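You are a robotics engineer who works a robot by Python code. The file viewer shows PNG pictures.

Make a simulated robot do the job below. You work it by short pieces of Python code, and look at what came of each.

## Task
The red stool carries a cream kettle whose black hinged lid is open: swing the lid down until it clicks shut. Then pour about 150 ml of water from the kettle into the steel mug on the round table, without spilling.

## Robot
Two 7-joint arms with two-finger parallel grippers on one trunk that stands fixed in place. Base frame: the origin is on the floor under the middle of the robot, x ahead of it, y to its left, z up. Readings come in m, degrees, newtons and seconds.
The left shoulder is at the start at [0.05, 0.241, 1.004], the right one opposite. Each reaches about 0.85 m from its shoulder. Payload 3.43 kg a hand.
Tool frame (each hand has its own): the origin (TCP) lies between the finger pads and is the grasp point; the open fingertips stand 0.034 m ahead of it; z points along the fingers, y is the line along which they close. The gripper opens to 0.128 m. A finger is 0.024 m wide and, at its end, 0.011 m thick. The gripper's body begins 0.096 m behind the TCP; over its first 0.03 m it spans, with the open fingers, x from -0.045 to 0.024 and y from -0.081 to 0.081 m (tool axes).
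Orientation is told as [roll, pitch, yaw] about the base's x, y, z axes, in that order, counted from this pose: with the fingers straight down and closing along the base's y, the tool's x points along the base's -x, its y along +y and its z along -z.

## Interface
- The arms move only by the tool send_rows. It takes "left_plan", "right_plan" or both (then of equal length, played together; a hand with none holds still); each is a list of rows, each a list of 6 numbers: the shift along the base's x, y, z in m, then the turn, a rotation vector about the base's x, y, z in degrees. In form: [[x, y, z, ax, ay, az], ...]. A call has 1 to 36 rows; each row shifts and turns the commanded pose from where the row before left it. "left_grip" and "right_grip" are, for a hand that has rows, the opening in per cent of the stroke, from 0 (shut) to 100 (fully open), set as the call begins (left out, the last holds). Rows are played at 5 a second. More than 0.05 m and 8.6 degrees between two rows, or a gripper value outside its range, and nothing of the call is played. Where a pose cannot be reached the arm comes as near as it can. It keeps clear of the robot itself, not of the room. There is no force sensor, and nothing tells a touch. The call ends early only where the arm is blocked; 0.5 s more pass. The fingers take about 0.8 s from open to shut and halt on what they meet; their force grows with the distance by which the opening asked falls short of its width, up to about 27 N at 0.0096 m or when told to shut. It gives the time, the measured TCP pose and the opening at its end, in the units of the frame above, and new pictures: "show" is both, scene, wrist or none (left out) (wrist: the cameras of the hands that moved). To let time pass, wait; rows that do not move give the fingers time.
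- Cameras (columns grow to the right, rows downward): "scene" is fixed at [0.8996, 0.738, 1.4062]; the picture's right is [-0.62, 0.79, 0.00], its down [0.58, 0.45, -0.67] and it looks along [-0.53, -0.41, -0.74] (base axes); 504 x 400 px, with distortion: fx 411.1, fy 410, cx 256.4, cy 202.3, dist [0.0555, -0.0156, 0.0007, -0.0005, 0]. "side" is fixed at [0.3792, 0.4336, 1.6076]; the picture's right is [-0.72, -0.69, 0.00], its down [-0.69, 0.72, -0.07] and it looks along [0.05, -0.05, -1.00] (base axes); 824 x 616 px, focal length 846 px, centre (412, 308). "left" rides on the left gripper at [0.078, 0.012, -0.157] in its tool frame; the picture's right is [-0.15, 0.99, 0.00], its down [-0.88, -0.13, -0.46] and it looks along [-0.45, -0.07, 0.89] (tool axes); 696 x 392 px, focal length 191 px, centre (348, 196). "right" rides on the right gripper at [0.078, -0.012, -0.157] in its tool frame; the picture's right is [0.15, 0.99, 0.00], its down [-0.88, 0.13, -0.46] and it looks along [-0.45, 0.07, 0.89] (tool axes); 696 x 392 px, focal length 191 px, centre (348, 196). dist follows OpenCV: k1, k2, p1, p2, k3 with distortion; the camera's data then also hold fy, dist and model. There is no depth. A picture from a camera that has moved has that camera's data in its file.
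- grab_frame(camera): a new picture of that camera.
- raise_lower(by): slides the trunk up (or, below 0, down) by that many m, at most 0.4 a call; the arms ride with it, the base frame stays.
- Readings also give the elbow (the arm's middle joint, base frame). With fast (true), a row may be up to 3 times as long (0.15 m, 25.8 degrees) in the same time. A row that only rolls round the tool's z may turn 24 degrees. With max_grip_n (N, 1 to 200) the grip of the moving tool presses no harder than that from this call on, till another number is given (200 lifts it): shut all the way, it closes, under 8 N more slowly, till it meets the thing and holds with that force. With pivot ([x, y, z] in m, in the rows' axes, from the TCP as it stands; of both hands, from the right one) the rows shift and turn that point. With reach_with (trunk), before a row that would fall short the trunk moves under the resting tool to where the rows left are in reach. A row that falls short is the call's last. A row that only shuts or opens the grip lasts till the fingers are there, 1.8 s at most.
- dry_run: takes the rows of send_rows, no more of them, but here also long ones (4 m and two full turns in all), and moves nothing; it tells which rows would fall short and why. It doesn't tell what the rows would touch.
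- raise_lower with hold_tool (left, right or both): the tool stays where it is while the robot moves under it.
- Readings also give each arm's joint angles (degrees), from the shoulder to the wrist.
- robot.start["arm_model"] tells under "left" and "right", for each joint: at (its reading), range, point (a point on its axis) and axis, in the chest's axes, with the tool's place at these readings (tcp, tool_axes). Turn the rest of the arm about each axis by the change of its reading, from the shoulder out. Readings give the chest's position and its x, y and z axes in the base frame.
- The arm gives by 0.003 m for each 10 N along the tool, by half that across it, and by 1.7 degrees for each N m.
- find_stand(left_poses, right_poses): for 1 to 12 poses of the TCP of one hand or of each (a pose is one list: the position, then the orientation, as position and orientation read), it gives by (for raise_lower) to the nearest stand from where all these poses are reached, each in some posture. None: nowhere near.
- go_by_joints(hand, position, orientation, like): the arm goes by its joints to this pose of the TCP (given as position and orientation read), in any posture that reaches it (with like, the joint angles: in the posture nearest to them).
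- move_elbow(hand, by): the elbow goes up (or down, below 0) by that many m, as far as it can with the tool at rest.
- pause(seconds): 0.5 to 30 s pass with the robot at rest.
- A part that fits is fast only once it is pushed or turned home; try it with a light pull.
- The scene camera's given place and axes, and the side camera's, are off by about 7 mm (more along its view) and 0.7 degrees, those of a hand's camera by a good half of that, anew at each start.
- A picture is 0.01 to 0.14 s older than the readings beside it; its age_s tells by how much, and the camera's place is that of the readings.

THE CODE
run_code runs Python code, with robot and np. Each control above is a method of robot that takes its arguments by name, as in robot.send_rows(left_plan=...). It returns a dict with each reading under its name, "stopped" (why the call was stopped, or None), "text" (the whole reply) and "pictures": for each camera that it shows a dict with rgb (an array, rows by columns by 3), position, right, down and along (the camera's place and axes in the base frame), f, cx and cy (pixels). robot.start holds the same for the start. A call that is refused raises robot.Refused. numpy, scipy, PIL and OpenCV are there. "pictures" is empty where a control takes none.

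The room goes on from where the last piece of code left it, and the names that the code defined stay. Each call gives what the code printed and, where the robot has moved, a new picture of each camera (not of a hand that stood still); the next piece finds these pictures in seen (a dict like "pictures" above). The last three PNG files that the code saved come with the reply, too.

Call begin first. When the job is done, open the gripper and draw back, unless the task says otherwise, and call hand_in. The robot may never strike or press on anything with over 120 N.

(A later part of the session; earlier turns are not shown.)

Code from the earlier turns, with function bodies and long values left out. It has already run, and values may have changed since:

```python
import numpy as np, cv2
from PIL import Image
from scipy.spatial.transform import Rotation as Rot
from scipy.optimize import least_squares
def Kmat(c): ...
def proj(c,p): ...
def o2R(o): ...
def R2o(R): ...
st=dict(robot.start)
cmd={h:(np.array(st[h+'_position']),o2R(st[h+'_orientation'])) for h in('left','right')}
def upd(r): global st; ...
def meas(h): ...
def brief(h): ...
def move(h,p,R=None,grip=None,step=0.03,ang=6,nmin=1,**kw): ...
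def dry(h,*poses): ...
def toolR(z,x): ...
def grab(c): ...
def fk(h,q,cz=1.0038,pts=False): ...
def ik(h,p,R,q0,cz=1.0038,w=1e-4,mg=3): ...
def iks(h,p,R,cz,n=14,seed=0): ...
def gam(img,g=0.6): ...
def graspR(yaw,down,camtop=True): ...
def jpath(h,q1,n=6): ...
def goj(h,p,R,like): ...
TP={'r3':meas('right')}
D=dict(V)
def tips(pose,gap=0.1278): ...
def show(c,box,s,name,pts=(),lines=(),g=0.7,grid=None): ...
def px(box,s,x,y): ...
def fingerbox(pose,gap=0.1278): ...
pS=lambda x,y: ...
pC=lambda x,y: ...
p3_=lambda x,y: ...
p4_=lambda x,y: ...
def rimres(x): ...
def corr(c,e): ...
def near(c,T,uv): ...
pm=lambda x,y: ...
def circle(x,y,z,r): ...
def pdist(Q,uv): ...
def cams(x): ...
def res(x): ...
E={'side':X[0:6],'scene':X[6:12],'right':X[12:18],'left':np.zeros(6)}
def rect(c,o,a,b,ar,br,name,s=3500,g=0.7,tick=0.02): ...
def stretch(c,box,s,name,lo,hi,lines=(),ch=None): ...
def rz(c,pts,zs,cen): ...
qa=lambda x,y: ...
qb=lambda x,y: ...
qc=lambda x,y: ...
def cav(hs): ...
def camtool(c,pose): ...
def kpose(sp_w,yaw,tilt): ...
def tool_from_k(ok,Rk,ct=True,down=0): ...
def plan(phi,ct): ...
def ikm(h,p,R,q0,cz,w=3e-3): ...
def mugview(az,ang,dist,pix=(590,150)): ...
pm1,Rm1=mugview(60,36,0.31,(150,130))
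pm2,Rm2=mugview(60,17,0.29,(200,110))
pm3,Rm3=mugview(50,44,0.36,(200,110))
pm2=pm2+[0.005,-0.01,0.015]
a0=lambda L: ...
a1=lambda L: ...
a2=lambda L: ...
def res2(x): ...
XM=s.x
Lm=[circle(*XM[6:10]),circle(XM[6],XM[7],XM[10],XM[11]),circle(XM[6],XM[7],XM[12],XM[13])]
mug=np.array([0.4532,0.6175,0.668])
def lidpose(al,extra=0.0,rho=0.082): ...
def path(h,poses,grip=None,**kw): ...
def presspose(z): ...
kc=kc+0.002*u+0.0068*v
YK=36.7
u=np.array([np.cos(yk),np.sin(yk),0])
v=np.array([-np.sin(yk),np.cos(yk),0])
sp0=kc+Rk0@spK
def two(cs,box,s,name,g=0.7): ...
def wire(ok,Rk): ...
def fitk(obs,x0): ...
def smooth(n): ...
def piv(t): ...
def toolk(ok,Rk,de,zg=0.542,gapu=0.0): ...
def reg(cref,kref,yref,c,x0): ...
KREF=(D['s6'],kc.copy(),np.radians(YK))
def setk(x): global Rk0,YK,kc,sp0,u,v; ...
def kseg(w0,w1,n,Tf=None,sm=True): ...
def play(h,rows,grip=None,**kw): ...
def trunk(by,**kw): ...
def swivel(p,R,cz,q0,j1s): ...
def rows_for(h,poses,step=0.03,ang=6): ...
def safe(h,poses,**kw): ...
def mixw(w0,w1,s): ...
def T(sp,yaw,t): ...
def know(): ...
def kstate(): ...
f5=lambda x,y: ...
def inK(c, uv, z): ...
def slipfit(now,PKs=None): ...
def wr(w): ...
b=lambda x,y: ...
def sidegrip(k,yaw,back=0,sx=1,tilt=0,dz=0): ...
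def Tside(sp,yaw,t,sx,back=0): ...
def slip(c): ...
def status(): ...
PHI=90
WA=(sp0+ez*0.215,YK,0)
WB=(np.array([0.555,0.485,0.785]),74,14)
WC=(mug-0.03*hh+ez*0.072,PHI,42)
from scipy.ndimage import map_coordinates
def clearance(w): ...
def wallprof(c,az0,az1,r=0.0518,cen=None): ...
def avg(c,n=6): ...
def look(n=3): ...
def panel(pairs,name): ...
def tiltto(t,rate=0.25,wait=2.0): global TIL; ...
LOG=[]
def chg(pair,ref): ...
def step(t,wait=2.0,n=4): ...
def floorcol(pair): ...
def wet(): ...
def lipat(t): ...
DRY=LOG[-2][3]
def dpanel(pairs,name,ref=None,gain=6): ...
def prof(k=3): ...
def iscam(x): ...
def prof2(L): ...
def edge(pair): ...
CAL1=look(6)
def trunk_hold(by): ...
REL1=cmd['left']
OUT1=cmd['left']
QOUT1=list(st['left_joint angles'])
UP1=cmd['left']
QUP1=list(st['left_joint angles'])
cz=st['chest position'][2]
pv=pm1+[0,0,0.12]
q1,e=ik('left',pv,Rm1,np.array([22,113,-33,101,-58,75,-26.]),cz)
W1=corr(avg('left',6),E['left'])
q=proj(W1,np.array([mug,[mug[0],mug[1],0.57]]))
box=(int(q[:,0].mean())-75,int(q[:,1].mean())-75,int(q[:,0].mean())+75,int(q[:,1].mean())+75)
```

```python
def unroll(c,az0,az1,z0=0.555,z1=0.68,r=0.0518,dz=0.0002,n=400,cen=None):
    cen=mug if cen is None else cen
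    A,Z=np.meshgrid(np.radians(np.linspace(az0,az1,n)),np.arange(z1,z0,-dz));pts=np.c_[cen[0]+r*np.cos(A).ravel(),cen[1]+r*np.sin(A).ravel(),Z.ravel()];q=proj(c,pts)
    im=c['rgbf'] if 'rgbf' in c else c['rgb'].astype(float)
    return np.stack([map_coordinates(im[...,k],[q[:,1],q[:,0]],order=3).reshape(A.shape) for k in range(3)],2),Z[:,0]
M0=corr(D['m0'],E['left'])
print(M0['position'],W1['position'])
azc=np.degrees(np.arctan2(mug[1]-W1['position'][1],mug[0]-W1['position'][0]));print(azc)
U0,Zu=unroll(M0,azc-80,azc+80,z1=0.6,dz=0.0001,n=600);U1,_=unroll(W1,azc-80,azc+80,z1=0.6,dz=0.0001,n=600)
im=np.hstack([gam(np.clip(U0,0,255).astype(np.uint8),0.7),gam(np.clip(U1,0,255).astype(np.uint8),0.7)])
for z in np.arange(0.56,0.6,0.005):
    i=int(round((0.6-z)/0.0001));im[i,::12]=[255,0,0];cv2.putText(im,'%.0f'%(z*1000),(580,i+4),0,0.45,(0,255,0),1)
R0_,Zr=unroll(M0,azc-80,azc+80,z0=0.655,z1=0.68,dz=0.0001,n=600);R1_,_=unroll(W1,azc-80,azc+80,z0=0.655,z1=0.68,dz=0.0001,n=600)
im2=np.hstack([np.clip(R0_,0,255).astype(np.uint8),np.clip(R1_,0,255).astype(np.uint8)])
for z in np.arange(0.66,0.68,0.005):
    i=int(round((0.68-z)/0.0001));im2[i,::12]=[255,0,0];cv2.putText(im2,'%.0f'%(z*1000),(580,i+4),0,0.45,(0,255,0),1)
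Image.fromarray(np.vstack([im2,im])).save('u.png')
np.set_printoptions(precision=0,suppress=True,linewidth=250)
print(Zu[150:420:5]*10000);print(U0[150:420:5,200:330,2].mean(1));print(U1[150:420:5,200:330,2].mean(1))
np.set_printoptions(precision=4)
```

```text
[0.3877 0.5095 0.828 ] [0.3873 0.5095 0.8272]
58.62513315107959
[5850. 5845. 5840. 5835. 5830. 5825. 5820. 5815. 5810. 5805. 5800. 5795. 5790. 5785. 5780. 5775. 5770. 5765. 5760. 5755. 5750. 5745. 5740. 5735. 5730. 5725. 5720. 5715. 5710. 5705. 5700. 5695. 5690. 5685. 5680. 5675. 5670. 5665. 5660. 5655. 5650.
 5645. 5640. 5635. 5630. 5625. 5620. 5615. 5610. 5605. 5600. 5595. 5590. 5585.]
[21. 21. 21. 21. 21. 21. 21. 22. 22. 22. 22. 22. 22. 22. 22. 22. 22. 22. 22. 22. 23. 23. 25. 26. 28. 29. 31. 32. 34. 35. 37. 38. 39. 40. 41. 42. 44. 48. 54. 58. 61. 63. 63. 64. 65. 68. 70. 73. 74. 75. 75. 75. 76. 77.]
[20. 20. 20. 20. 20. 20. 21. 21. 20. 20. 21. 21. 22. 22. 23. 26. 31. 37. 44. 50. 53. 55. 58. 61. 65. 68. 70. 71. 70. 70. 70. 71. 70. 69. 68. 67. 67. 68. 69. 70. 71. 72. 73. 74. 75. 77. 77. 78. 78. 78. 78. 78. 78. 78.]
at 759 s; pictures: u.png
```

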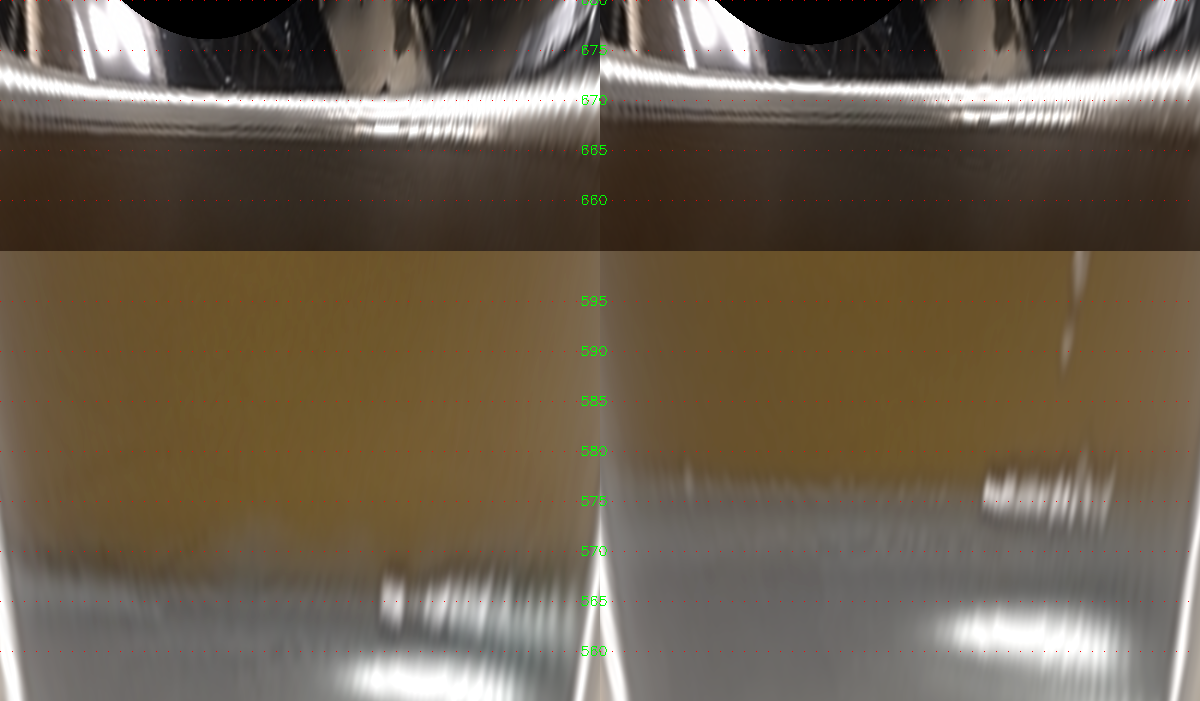

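```python
def views3():
    out=[corr(avg('left',5),E['left'])]
    move('left',cmd['left'][0]+[0,0,0.055],step=0.02);move('left',*TP['m1'],step=0.015,ang=4);upd(robot.pause(seconds=0.5));out.append(corr(avg('left',5),E['left']))
    move('left',TP['m2'][0]+[0,0,0.04],TP['m2'][1],step=0.015,ang=4);move('left',*TP['m2'],step=0.015);upd(robot.pause(seconds=0.5));out.append(corr(avg('left',5),E['left']))
    return out
WV1=views3()
MV=[corr(D[k],E['left']) for k in('m0','m1','m2')]
rows_=[]
for VV in(MV,WV1):
    r_=[]
    for c_,m_ in zip(VV,MV):
        q=proj(m_,np.array([[mug[0],mug[1],0.585]]))[0];b=(int(q[0])-62,int(q[1])-62,int(q[0])+62,int(q[1])+62)
        r_.append(np.array(Image.fromarray(gam(c_['rgb'],0.7)).crop(b).resize((496,496),Image.BICUBIC)))
    rows_.append(np.hstack(r_))
Image.fromarray(np.vstack(rows_)).save('w.png')
print(Lm if not isinstance(Lm,dict) else {k:type(v_) for k,v_ in Lm.items()})
```

```text
left t 760.4 [0.3272, 0.5128, 0.7187] [9.6, 6.7, 159.4] gap 0.0 q [22.8, 115.7, -26.8, 99.1, -55.4, 82.7, -25.4] elb [0.0181, 0.5236, 0.9681] chest 0.8465 stop None
left t 761.9 [0.355, 0.5704, 0.7191] [18.3, 0.1, 159.0] gap 0.0 q [-16.4, 112.5, 4.1, 68.3, -50.8, 97.7, -39.1] elb [0.1027, 0.5281, 0.9547] chest 0.8466 stop None
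left t 764.4 [0.2857, 0.5308, 0.7189] [-8.7, 3.8, 148.2] gap 0.0 q [38.3, 126.1, -40.1, 116.8, -69.2, 73.7, -28.9] elb [-0.0452, 0.4989, 0.9868] chest 0.8425 stop None
left t 765.4 [0.2861, 0.5322, 0.6784] [-8.5, 3.8, 148.0] gap 0.0 q [37.3, 124.3, -45.7, 118.9, -73.6, 67.8, -26.9] elb [-0.0398, 0.5049, 0.9836] chest 0.8425 stop None
[array([[0.5088, 0.6171, 0.6676],
       [0.5087, 0.6175, 0.6676],
       [0.5087, 0.618 , 0.6676],
       ...,
       [0.5087, 0.6161, 0.6676],
       [0.5087, 0.6166, 0.6676],
       [0.5088, 0.6171, 0.6676]], shape=(721, 3)), array([[0.505 , 0.6171, 0.5673],
       [0.505 , 0.6175, 0.5673],
       [0.505 , 0.618 , 0.5673],
       ...,
       [0.505 , 0.6161, 0.5673],
       [0.505 , 0.6166, 0.5673],
       [0.505 , 0.6171, 0.5673]], shape=(721, 3)), array([[0.5069, 0.6171, 0.5668],
       [0.5069, 0.6175, 0.5668],
       [0.5069, 0.618 , 0.5668],
       ...,
       [0.5069, 0.6161, 0.5668],
       [0.5069, 0.6166, 0.5668],
       [0.5069, 0.6171, 0.5668]], shape=(721, 3))]
at 766 s; pictures: scene, left, side, w.png
```

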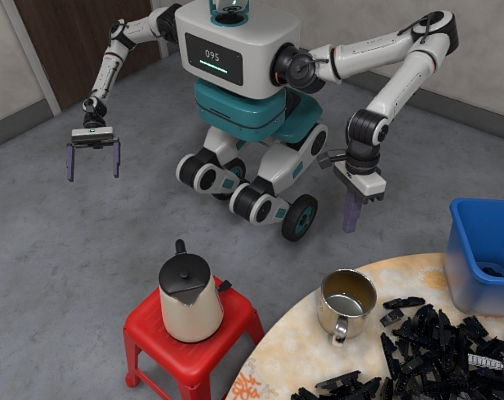

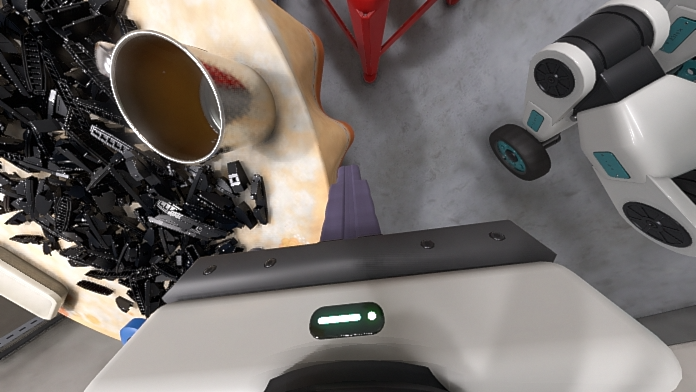

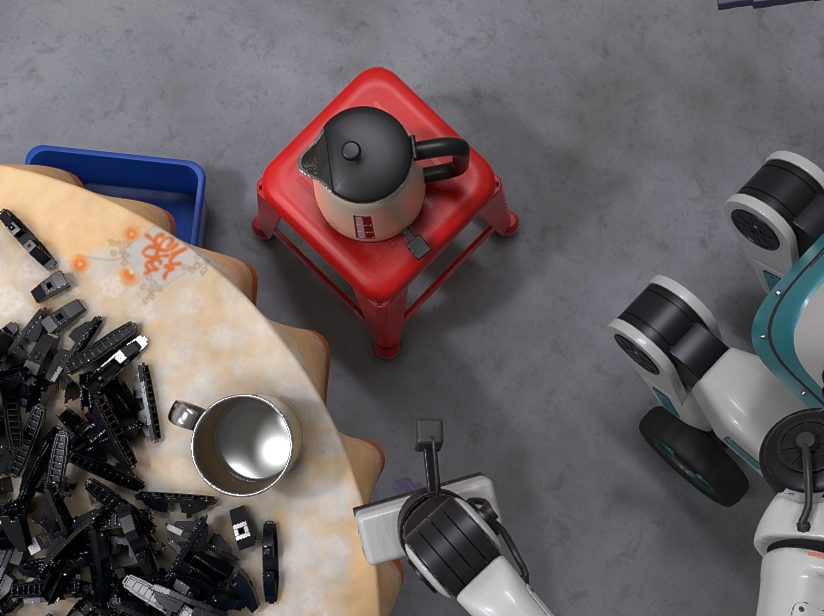

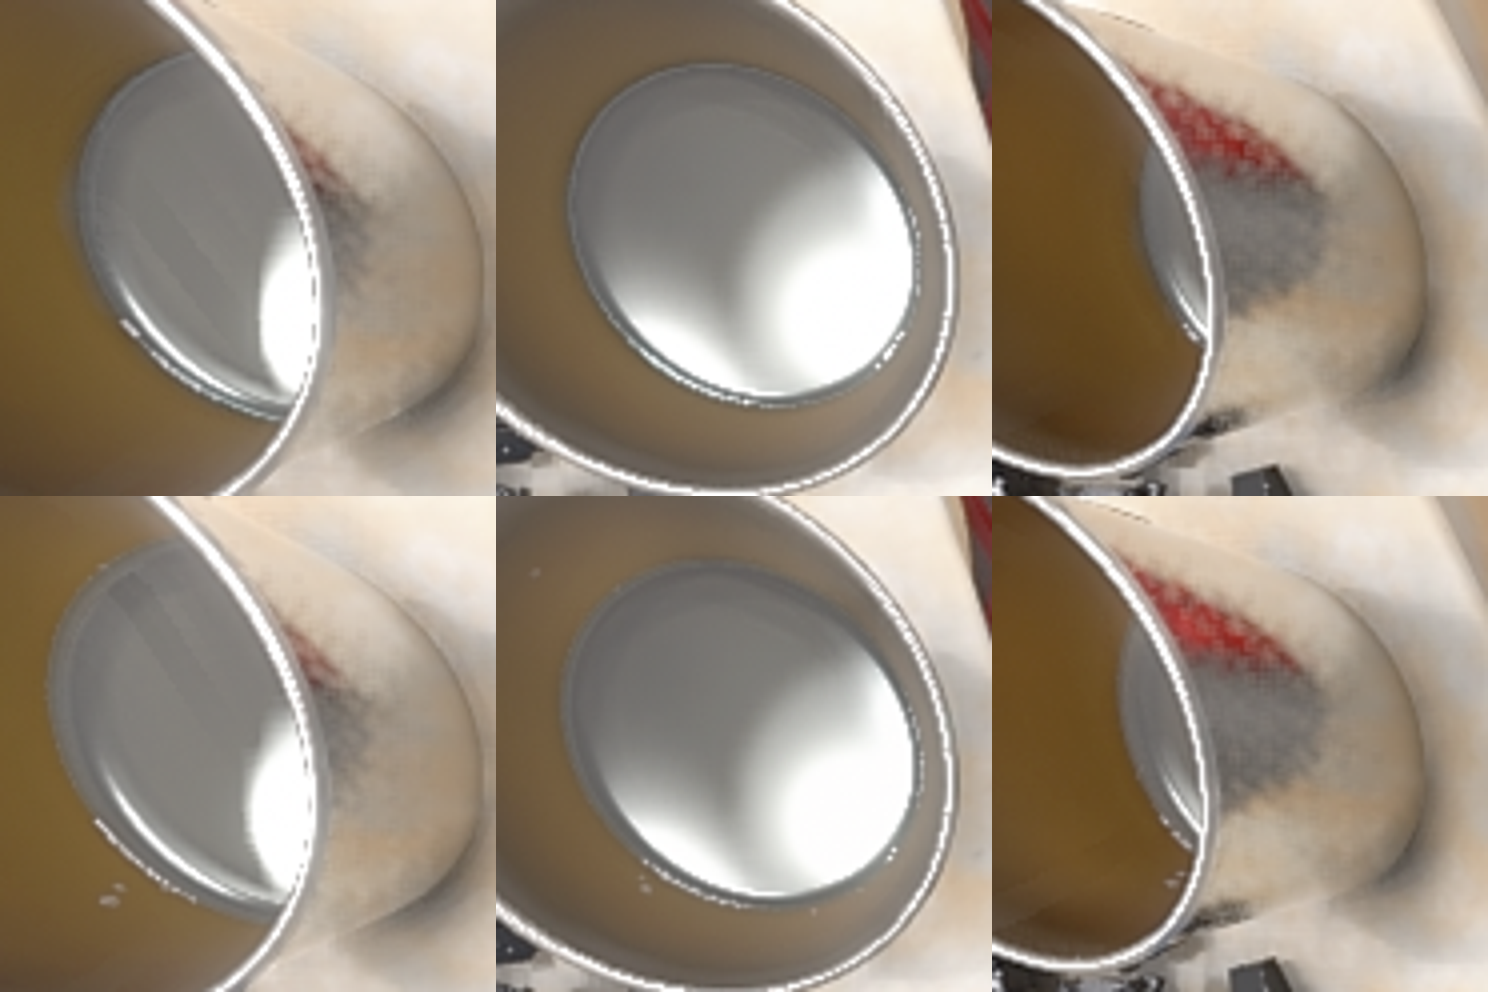

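```python
from scipy.ndimage import gaussian_filter
def gimg(c,sg):
    im=c['rgbf'] if 'rgbf' in c else c['rgb'].astype(float)
    g=np.log(im.mean(2)+15);return gaussian_filter(g,sg)-gaussian_filter(g,6)
def pert(c,x):
    R=Rot.from_rotvec(x[3:]).as_matrix();d=dict(c);d['position']=np.array(c['position'])+x[:3]
    for k in('right','down','along'):d[k]=R@np.array(c[k])
    return d
def regview(c,ref):
    A,Rr=np.meshgrid(np.radians(np.arange(0,360,1.)),np.arange(0.050,0.058,0.0007));rim=np.c_[mug[0]+(Rr*np.cos(A)).ravel(),mug[1]+(Rr*np.sin(A)).ravel(),np.full(A.size,0.6676)]
    X,Y=np.meshgrid(np.arange(0.28,0.66,0.0015),np.arange(0.48,0.76,0.0015));tb=np.c_[X.ravel(),Y.ravel(),np.full(X.size,0.567)]
    tb=tb[(np.hypot(tb[:,0]-0.597,tb[:,1]-1.088)<0.575)&(np.hypot(tb[:,0]-mug[0],tb[:,1]-mug[1])<0.17)]
    cp=np.array(ref['position']);hid=np.zeros(len(tb),bool)
    for z in np.linspace(0.575,0.67,10):
        p=cp+(tb-cp)*((z-cp[2])/(tb[0,2]-cp[2]));hid|=np.hypot(p[:,0]-mug[0],p[:,1]-mug[1])<0.057
    tb=tb[~hid];pts=np.vstack([rim,tb]);q=proj(ref,pts)
    ok=(q[:,0]>4)&(q[:,0]<691)&(q[:,1]>4)&(q[:,1]<235-0.12*np.clip(q[:,0]-180,0,None))&~((abs(q[:,0]-350)<40)&(q[:,1]>155));pts=pts[ok];q=q[ok]
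    x=np.zeros(6)
    for sg in(1.5,0.8):
        a=map_coordinates(gimg(ref,sg),[q[:,1],q[:,0]],order=1);G=gimg(c,sg)
        def f(x):
            qq=proj(pert(c,x*1e-3),pts);return np.r_[map_coordinates(G,[qq[:,1],qq[:,0]],order=1)-a,0.05*x]
        s=least_squares(f,x+1e-3,loss='soft_l1',f_scale=0.05,diff_step=None,x_scale=1,jac='3-point');x=s.x
    print('reg',x.round(2),len(pts),np.std(s.fun).round(3));return pert(c,x*1e-3)
WR1=[regview(c_,m_) for c_,m_ in zip(WV1,MV)];W1r=regview(W1,MV[0])
def prof3(cs,ref):
    azc=np.degrees(np.arctan2(mug[1]-ref['position'][1],mug[0]-ref['position'][0]))
    ims=[]
    for c_ in cs:
        U,Zu=unroll(c_,azc-60,azc+60,z0=0.55,z1=0.595,dz=0.0001,n=360);im=gam(np.clip(U,0,255).astype(np.uint8),0.7).copy()
        for z in np.arange(0.555,0.595,0.005):
            i=int(round((0.595-z)/0.0001));im[i,::12]=[255,0,0];cv2.putText(im,'%.0f'%(z*1000),(2,i+4),0,0.4,(0,255,0),1)
        ims.append(im)
    return np.hstack(ims)
Image.fromarray(np.vstack([prof3([MV[0],WR1[0],W1r],MV[0]),prof3([MV[2],WR1[2],WR1[2]],MV[2])])).save('u.png')
```

```text
reg [-0.04  0.04 -0.85 -2.17 -0.64  1.09] 14773 0.053
reg [-0.46 -0.5  -1.28  0.33 -1.2   0.07] 19041 0.057
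reg [-0.06  0.16 -0.44 -1.21 -0.27  0.25] 17637 0.052
reg [ 0.01  0.03 -0.85 -2.15 -0.49  1.26] 14773 0.039
at 766 s; pictures: u.png
```

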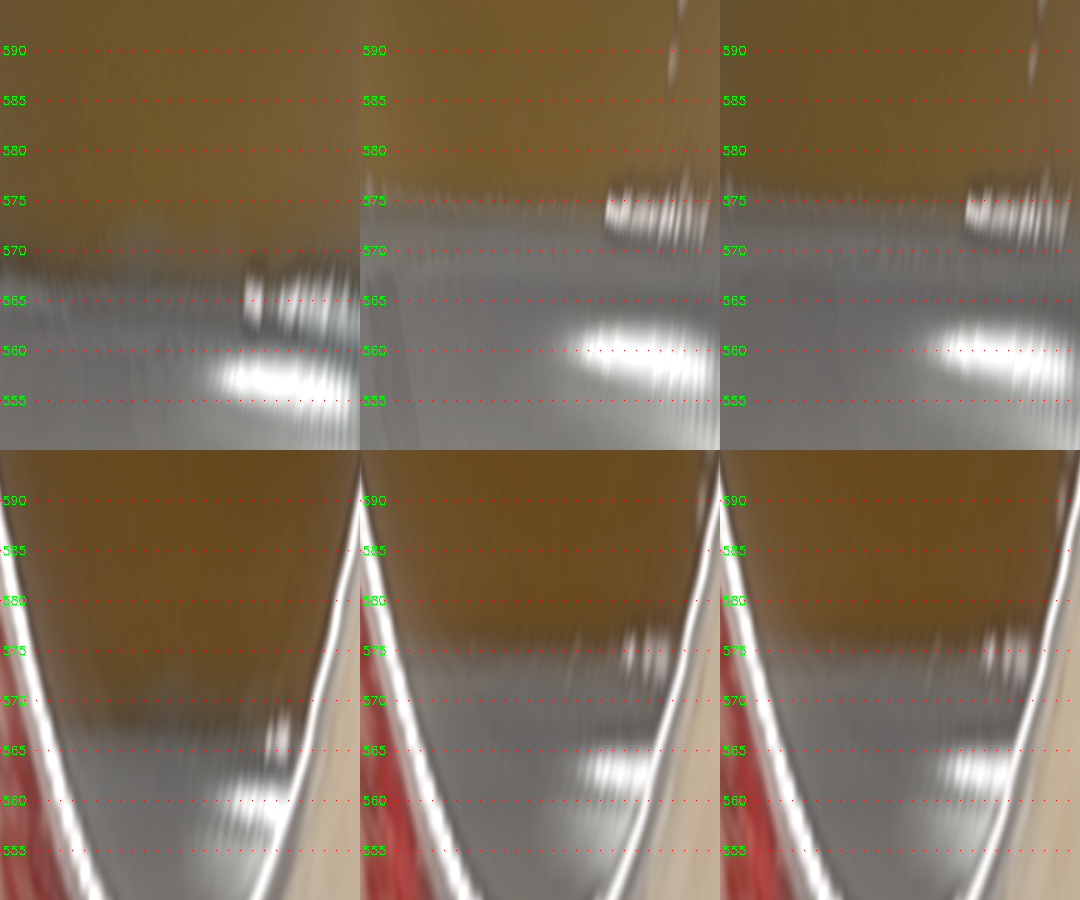

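```python
move('left',cmd['left'][0]+[0,0,0.02],step=0.02)
trunk(0.12)
move('left',pv,Rm1,step=0.02,ang=4)
jpath('left',np.array(QUP1),5)
goj('left',UP1[0],UP1[1],QUP1)
move('left',OUT1[0]+0.03*v+[0,0,0.03],OUT1[1],step=0.035,grip=10)
move('left',OUT1[0],OUT1[1],step=0.015)
print(QOUT1)
s_=corr(avg('side',2),E['side']);x=reg(*KREF,s_,[kc[0],kc[1],np.radians(YK)]);print(x[:2],np.degrees(x[2]),kc,YK)
```

```text
left t 766.8 [0.2864, 0.5319, 0.6996] [-8.6, 3.9, 148.0] gap 0.0 q [38.0, 125.3, -43.0, 117.9, -71.2, 70.7, -28.1] elb [-0.0418, 0.505, 0.9838] chest 0.8425 stop None
left t 768.8 [0.2854, 0.532, 0.8181] [-8.7, 3.8, 148.1] gap 0.0 q [38.8, 124.7, -43.2, 117.9, -71.8, 71.5, -27.8] elb [-0.0402, 0.5044, 1.0994] chest 0.9621 stop None
left t 770.4 [0.3274, 0.5103, 0.7873] [10.1, 6.4, 160.0] gap 0.0 q [30.2, 109.0, -35.7, 100.9, -62.7, 80.8, -22.8] elb [0.0179, 0.5392, 1.0508] chest 0.9622 stop None
[0.3269 0.5117 0.7864] z [ 0.04 -0.2  -0.98] x [ 0.93 -0.34  0.11] wr [0.3171 0.5597 1.0172] el [0.0189 0.538  1.0481]
[0.3099 0.3586 0.7916] z [-0.04 -0.72 -0.69] x [ 0.87 -0.37  0.33] wr [0.321  0.5287 0.9549] el [0.038  0.5371 1.0558]
[0.3246 0.2688 0.8403] z [ 0.07 -0.97 -0.23] x [ 0.9  -0.04  0.44] wr [0.3077 0.4978 0.8947] el [0.059  0.5361 1.0592]
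[0.3792 0.255  0.8598] z [ 0.43 -0.9   0.08] x [0.85 0.43 0.29] wr [0.2788 0.4675 0.8417] el [0.081  0.5351 1.0578]
[0.424  0.2943 0.7989] z [ 0.79 -0.61 -0.01] x [0.61 0.79 0.02] wr [0.2375 0.438  0.8003] el [0.1027 0.534  1.0513]
left t 774.0 [0.4267, 0.297, 0.7989] [89.7, 1.4, -127.8] gap 0.0 q [-16.9, 108.2, -34.5, 124.2, 75.2, 52.1, -92.7] elb [0.0904, 0.5407, 1.0416] chest 0.9639 stop None
left t 776.1 [0.4476, 0.2941, 0.5405] [90.2, 1.5, -128.0] gap 0.013 q [-0.6, 52.0, -44.2, 73.4, 21.9, 49.7, -70.5] elb [0.0615, 0.476, 0.7609] chest 0.9639 stop None
left t 777.1 [0.4709, 0.2761, 0.5108] [90.4, 1.4, -127.9] gap 0.013 q [5.9, 44.1, -47.3, 62.3, 17.9, 51.8, -68.6] elb [0.0894, 0.4445, 0.7302] chest 0.9639 stop None
[5.8, 45.3, -48.3, 63.8, 19.8, 51.0, -69.5]
[0.5981 0.2888] 50.837208123205976 [0.5991 0.2895 0.    ] 51.96149546861272
at 777 s; pictures: scene, right, left, side
```

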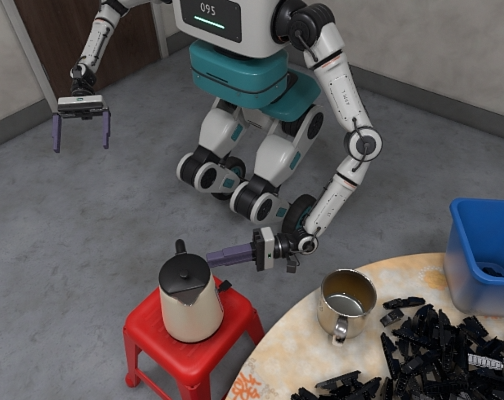

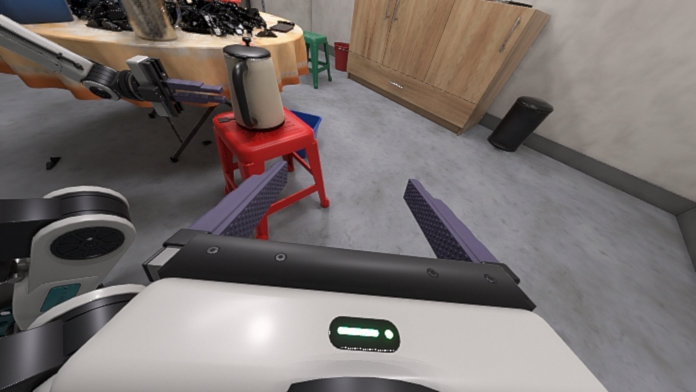

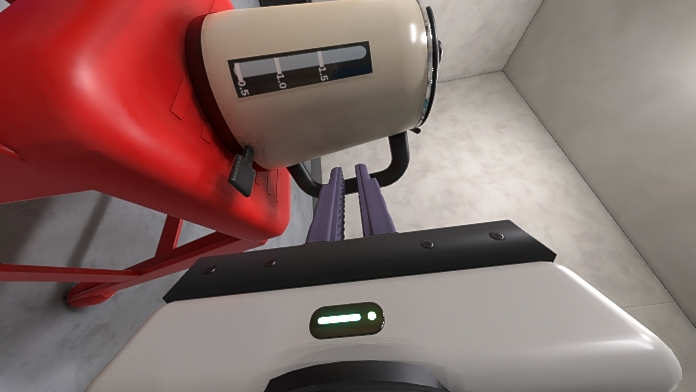

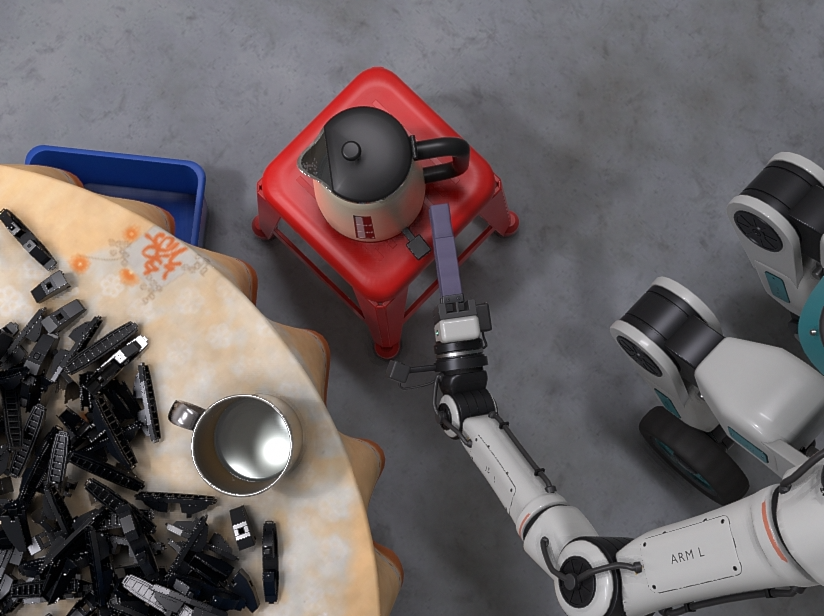

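```python
pG=REL1[0]+[0,0,0.001]-0.001*u
move('left',pG,REL1[1],step=0.012);status()
play('left',[[0]*6]*2,grip=50);brief('left');status()
play('left',[[0]*6]*3,grip=100);brief('left');status()
print(meas('left')[0]-cmd['left'][0])
s_=corr(avg('side',2),E['side']);x=reg(*KREF,s_,[kc[0],kc[1],np.radians(YK)]);print(x[:2],np.degrees(x[2]),kc,YK)
```

```text
left t 779.6 [0.5647, 0.2022, 0.5118] [90.4, 1.5, -128.0] gap 0.013 q [20.5, 30.6, -51.0, 49.9, 12.6, 45.4, -65.0] elb [0.159, 0.3855, 0.7136] chest 0.9639 stop None
lip [0.6455 0.3483 0.5979] tilt 0.40 yaw 142.0 side -0.40 gap 0.013 slip [[-7.27, 5.4, 0.94], [-10.3, 6.87, 0.85], [-2.97, 4.84, 0.98]]
left t 781.0 [0.5646, 0.2022, 0.5119] [90.3, 1.5, -127.9] gap 0.0643 q [20.5, 30.6, -51.0, 49.9, 12.6, 45.3, -65.0] elb [0.159, 0.3855, 0.7136] chest 0.9639 stop None
lip [0.6453 0.3484 0.5981] tilt 0.30 yaw 142.1 side -0.30 gap 0.0643 slip [[-7.22, 5.27, 0.95], [-10.61, 6.03, 0.86], [-3.16, 4.78, 0.97]]
left t 786.9 [0.5647, 0.2012, 0.51] [90.0, 1.3, -127.8] gap 0.0767 q [20.5, 30.6, -51.0, 49.9, 12.6, 45.2, -64.9] elb [0.1566, 0.3838, 0.7086] chest 0.9639 stop None
lip [0.6456 0.3475 0.5957] tilt 0.20 yaw 52.2 side -0.00 gap 0.0767 slip [[-2.53, 3.5, 0.94], [-6.15, 4.13, 0.95], [1.09, 3.58, 0.97]]
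[-0.0002 -0.0017 -0.0007]
[0.5983 0.289 ] 51.01581051831593 [0.5991 0.2895 0.    ] 51.96149546861272
at 787 s; pictures: scene, left, side
```

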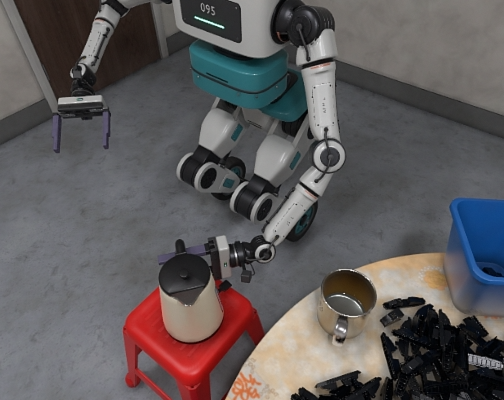

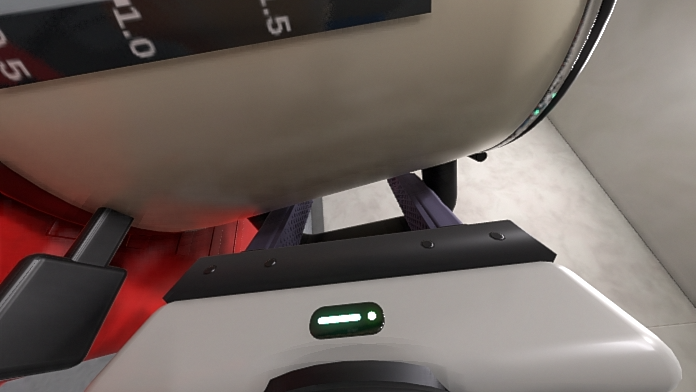

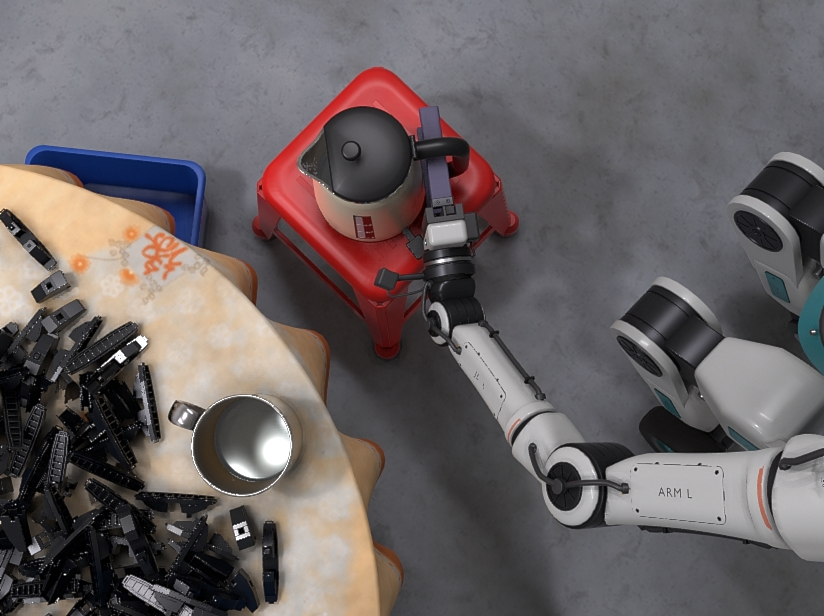

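```python
safe('left',kseg((sp0+[0,0,0.002],YK,-0.5),(sp0+[0,0,0.03],YK,0),8));status()
upd(robot.pause(seconds=2));status()
trunk_hold(0.185);status()
safe('left',[T(*WA)]);status()
```

```text
left t 793.4 [0.5656, 0.2018, 0.5387] [90.8, -0.1, -127.8] gap 0.0768 q [19.5, 35.6, -51.6, 60.0, 16.9, 40.2, -65.3] elb [0.1502, 0.4104, 0.7201] chest 0.962 stop None
lip [0.6469 0.3504 0.62  ] tilt 1.79 yaw 78.8 side -0.81 gap 0.0768 slip [[-2.73, 3.83, 0.97], [-6.29, 4.4, 0.94], [0.83, 3.88, 0.98]]
lip [0.6473 0.3507 0.62  ] tilt 1.84 yaw 81.8 side -0.91 gap 0.0768 slip [[-2.79, 3.99, 0.97], [-5.82, 4.61, 0.94], [0.8, 4.0, 0.98]]
left t 801.2 [0.5667, 0.2017, 0.7236] [90.7, 0.1, -128.0] gap 0.0768 q [19.9, 35.5, -52.0, 59.6, 16.8, 40.4, -65.3] elb [0.1516, 0.4059, 0.905] chest 1.1497 stop None
dz 0.18769999999999998 cmd [0.5655 0.2037 0.7284] meas [0.5667 0.2017 0.7236]
lip [0.6484 0.3497 0.8055] tilt 1.57 yaw 78.6 side -0.71 gap 0.0768 slip [[-2.79, 4.1, 0.95], [-5.86, 4.76, 0.96], [0.73, 4.11, 0.97]]
left t 806.4 [0.566, 0.2048, 0.7206] [90.8, -0.2, -127.8] gap 0.0768 q [19.7, 34.9, -51.5, 58.5, 16.4, 41.0, -65.1] elb [0.1502, 0.4077, 0.9059] chest 1.1497 stop None
lip [0.6474 0.3535 0.8016] tilt 1.88 yaw 77.4 side -0.81 gap 0.0768 slip [[-2.82, 4.25, 0.94], [-5.91, 4.84, 0.96], [0.77, 4.24, 0.97]]
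at 807 s; pictures: scene, right, left, side
```

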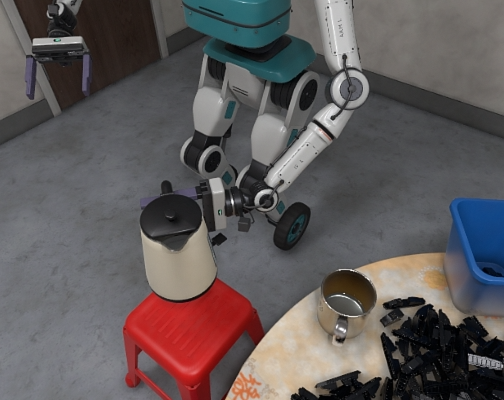

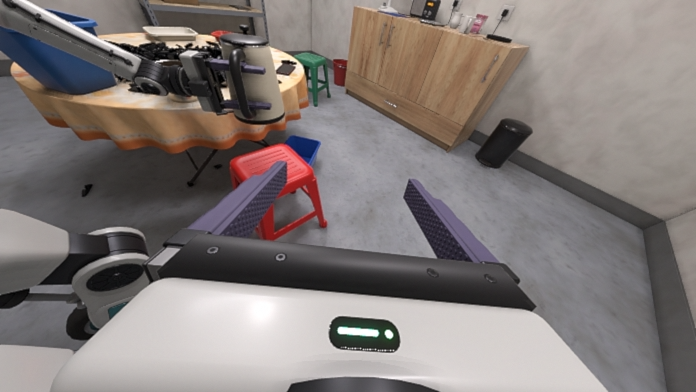

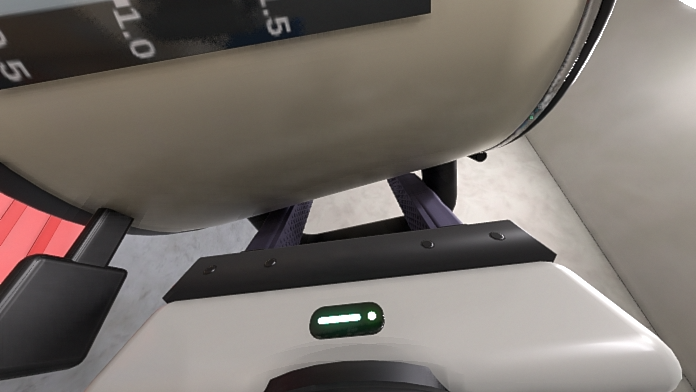

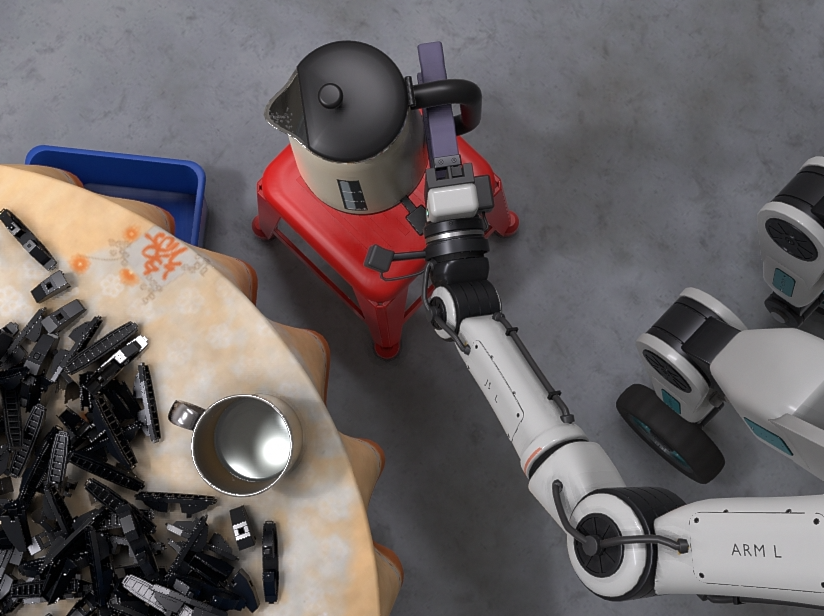

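```python
safe('left',kseg(WA,WB,24));status()
safe('left',kseg(WB,WC,28));status()
safe('left',kseg(WC,(lipat(54),PHI,54),24));status()
TIL=54
tiltto(60,rate=0.4,wait=1.0);status()
p60=look(2)
panel([LOG[3][3],p60],'p.png')
```

```text
left t 814.6 [0.531, 0.3025, 0.7364] [90.9, -13.8, -105.9] gap 0.0768 q [-2.7, 37.3, -27.8, 77.2, 35.1, 30.3, -75.3] elb [0.0569, 0.4232, 0.8957] chest 1.1496 stop None
lip [0.5548 0.4847 0.7757] tilt 15.33 yaw 77.5 side -0.94 gap 0.0768 slip [[-2.8, 4.31, 0.95], [-5.84, 4.82, 0.96], [0.8, 4.32, 0.96]]
left t 824.7 [0.4802, 0.4063, 0.7838] [90.5, -41.2, -90.0] gap 0.0768 q [-22.2, 38.1, -6.5, 93.7, 55.1, 25.0, -67.3] elb [-0.0225, 0.4304, 0.9131] chest 1.1495 stop None
lip [0.4538 0.5859 0.7352] tilt 42.70 yaw 90.7 side -0.54 gap 0.0768 slip [[-2.41, 4.14, 0.96], [-6.11, 4.34, 0.94], [1.13, 4.1, 0.97]]
left t 831.8 [0.4788, 0.4366, 0.7912] [90.9, -53.0, -90.2] gap 0.0768 q [-23.3, 44.1, -6.9, 92.4, 58.1, 27.8, -52.7] elb [-0.0178, 0.4542, 0.9354] chest 1.1495 stop None
lip [0.4524 0.6024 0.7068] tilt 54.51 yaw 90.9 side -0.74 gap 0.0768 slip [[-2.14, 3.9, 0.97], [-5.81, 3.93, 0.94], [1.38, 3.92, 0.95]]
lip [0.4529 0.602  0.699 ] tilt 60.21 yaw 90.5 side -0.78 gap 0.0769 slip [[-1.98, 3.77, 0.96], [-5.66, 3.76, 0.93], [1.65, 4.08, 0.95]]
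at 838 s; pictures: scene, left, side, p.png
```

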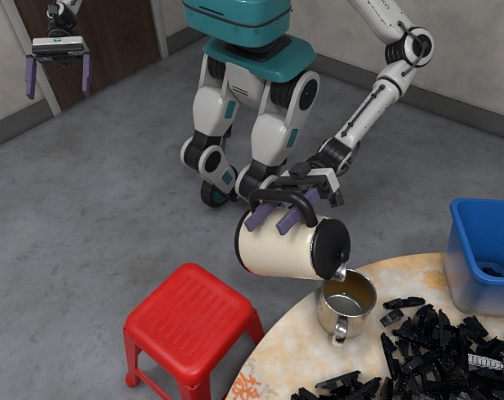

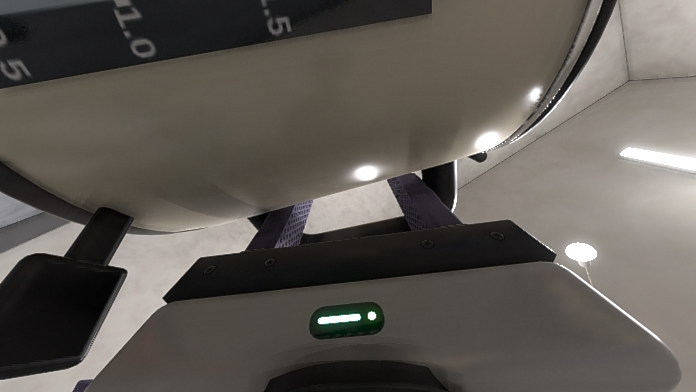

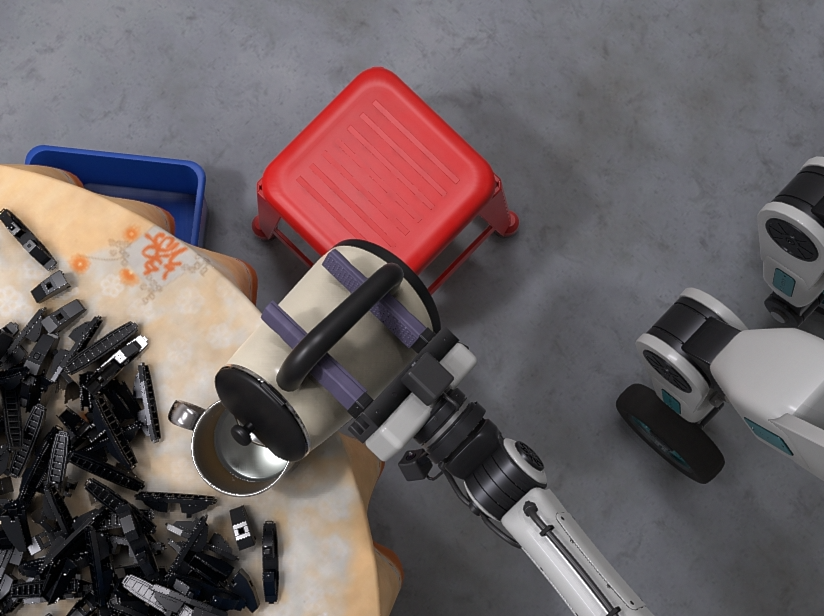

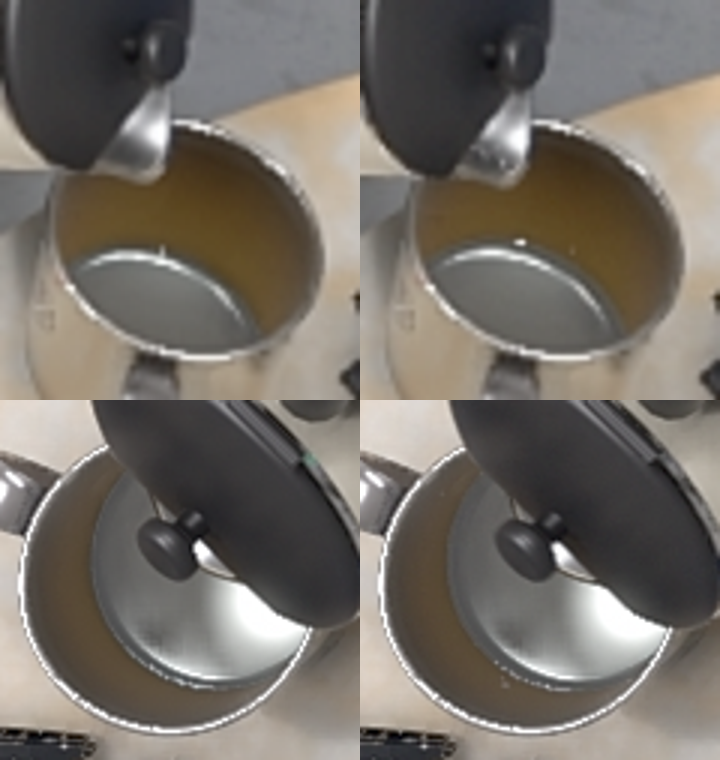

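```python
def wp(c,az0,az1,z0=0.545,z1=0.61):
    U,Z=unroll(c,az0,az1,z0=z0,z1=z1,dz=0.00025,n=80);return U[::-1],Z[::-1]
def gauge(pair):
    out=[]
    for c_,az in((pair[0],(150,215)),(pair[1],(25,70))):
        U,Z=wp(c_,*az);ch=np.median(U[...,2]/np.maximum(U[...,0],1),axis=1)
        lo=np.median(ch[(Z>0.600)]);th=lo+0.45*(0.97-lo)
        i=np.where((ch[:-1]>=th)&(ch[1:]<th)&(Z[:-1]<0.6))[0][-1]
        out.append(1000*(Z[i]+(ch[i]-th)/(ch[i]-ch[i+1])*0.00025))
    U,Z=wp(pair[0],150,215);g=np.median(U.mean(2),axis=1);j=g.argmax();w=np.clip(g-(g[j]-25),0,None)*(abs(Z-Z[j])<0.006)
    out.append(1000*(w*Z).sum()/w.sum());return np.round(out,2)
tiltto(67,rate=0.4,wait=1.5);status()
CAL2=look(4)
print('dry',gauge(DRY),'cal1',gauge(CAL1),'p60',gauge(p60),'cal2',gauge(CAL2))
for l in LOG[-9:]:print(l[0],gauge(l[2]),gauge(l[3]))
panel([CAL1,CAL2],'p.png')
```

```text
lip [0.4522 0.612  0.697 ] tilt 66.71 yaw 90.6 side -0.76 gap 0.0769 slip [[-1.83, 3.49, 0.94], [-5.1, 3.82, 0.94], [2.03, 3.97, 0.98]]
dry [573.94 575.1  562.89] cal1 [579.97 581.04 565.7 ] p60 [580.01 580.72 565.66] cal2 [579.93 580.92 565.8 ]
67 [573.92 575.18 562.94] [573.94 575.1  562.89]
68 [574.   575.01 562.91] [572.69 575.28 562.58]
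69 [572.78 574.7  562.58] [573.88 575.92 562.84]
69.01 [574.12 576.01 563.  ] [574.35 576.1  563.08]
70 [575.75 577.2  563.44] [576.79 577.86 563.89]
70.01 [577.2  578.55 564.3 ] [577.94 578.91 564.45]
70.6 [578.05 579.16 564.87] [578.57 579.41 564.82]
71.3 [579.29 580.43 565.26] [580.29 581.04 565.38]
67.0 [579.97 581.04 565.7 ] [579.97 581.04 565.7 ]
at 849 s; pictures: scene, left, side, p.png
```

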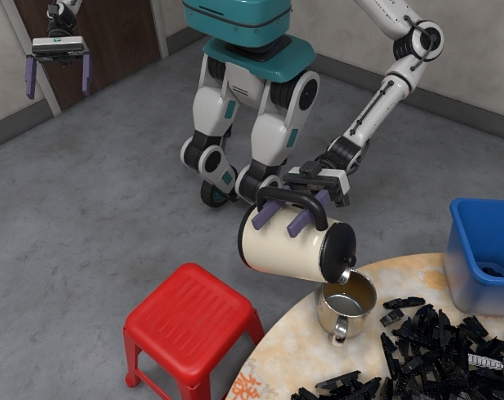

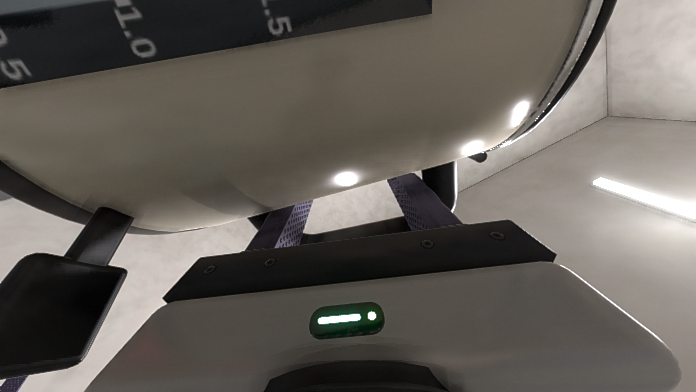

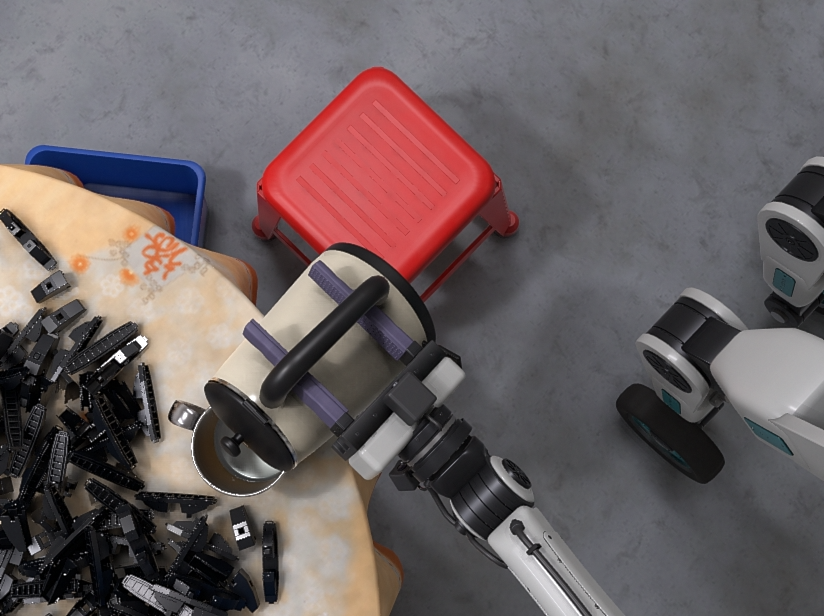

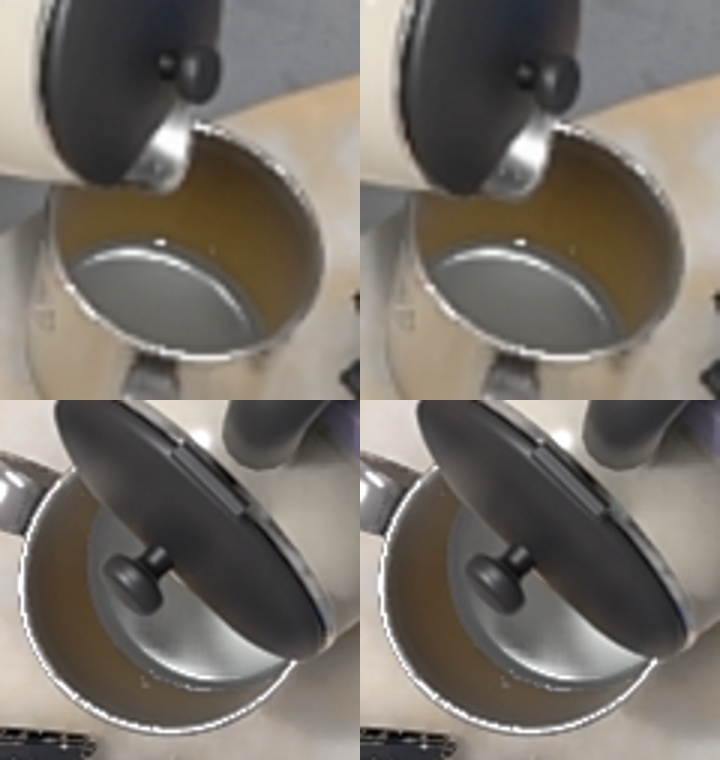

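```python
try:
    for t in(67,70,72,74,76,78):print(t,clearance(lipat(t),PHI,t))
except Exception as e:print(e)
```

```text
clearance() takes 1 positional argument but 3 were given
at 849 s; pictures: none, as the robot has not moved
```

```python
def lipat(t): return mug+np.array([-0.002,np.interp(t,[60,65],[-0.014,-0.007]),np.interp(t,[50,56,62,66,72,78],[0.05,0.042,0.036,0.034,0.033,0.032])])
for t in(67,70,72,74,76,78):print(t,clearance((lipat(t),PHI,t)))
def step2(t,wait=4.0,n=3):
    if abs(t-TIL)>1e-6:tiltto(t,wait=0)
    upd(robot.pause(seconds=wait));pair=look(n);k=kstate();LOG.append((t,k[1],pair,pair));g=gauge(pair)
    est=75+84.3*np.array([g[0]-579.97,g[1]-580.95,(g[2]-565.72)/0.32])/10
    print(t,'actual %.2f'%k[1],k[0],'gauge',g,'ml',est.round(0),'time',st['time'],slip(grab('left'))[0]);return est
step2(70,1.0,2);step2(71,3.0,2)
panel([l[3] for l in LOG[-2:]],'p.png')
```

```text
67 0.0154
70 0.0178
72 0.0193
74 0.0209
76 0.0224
78 0.0239
70 actual 69.90 [0.4521 0.6103 0.6961] gauge [579.93 580.82 565.81] ml [75. 74. 77.] time 856.5 [-1.31, 3.47, 0.94]
71 actual 70.90 [0.4517 0.6097 0.6966] gauge [580.7  581.63 565.67] ml [81. 81. 74.] time 865.5 [-0.99, 3.32, 0.96]
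at 866 s; pictures: scene, left, side, p.png
```

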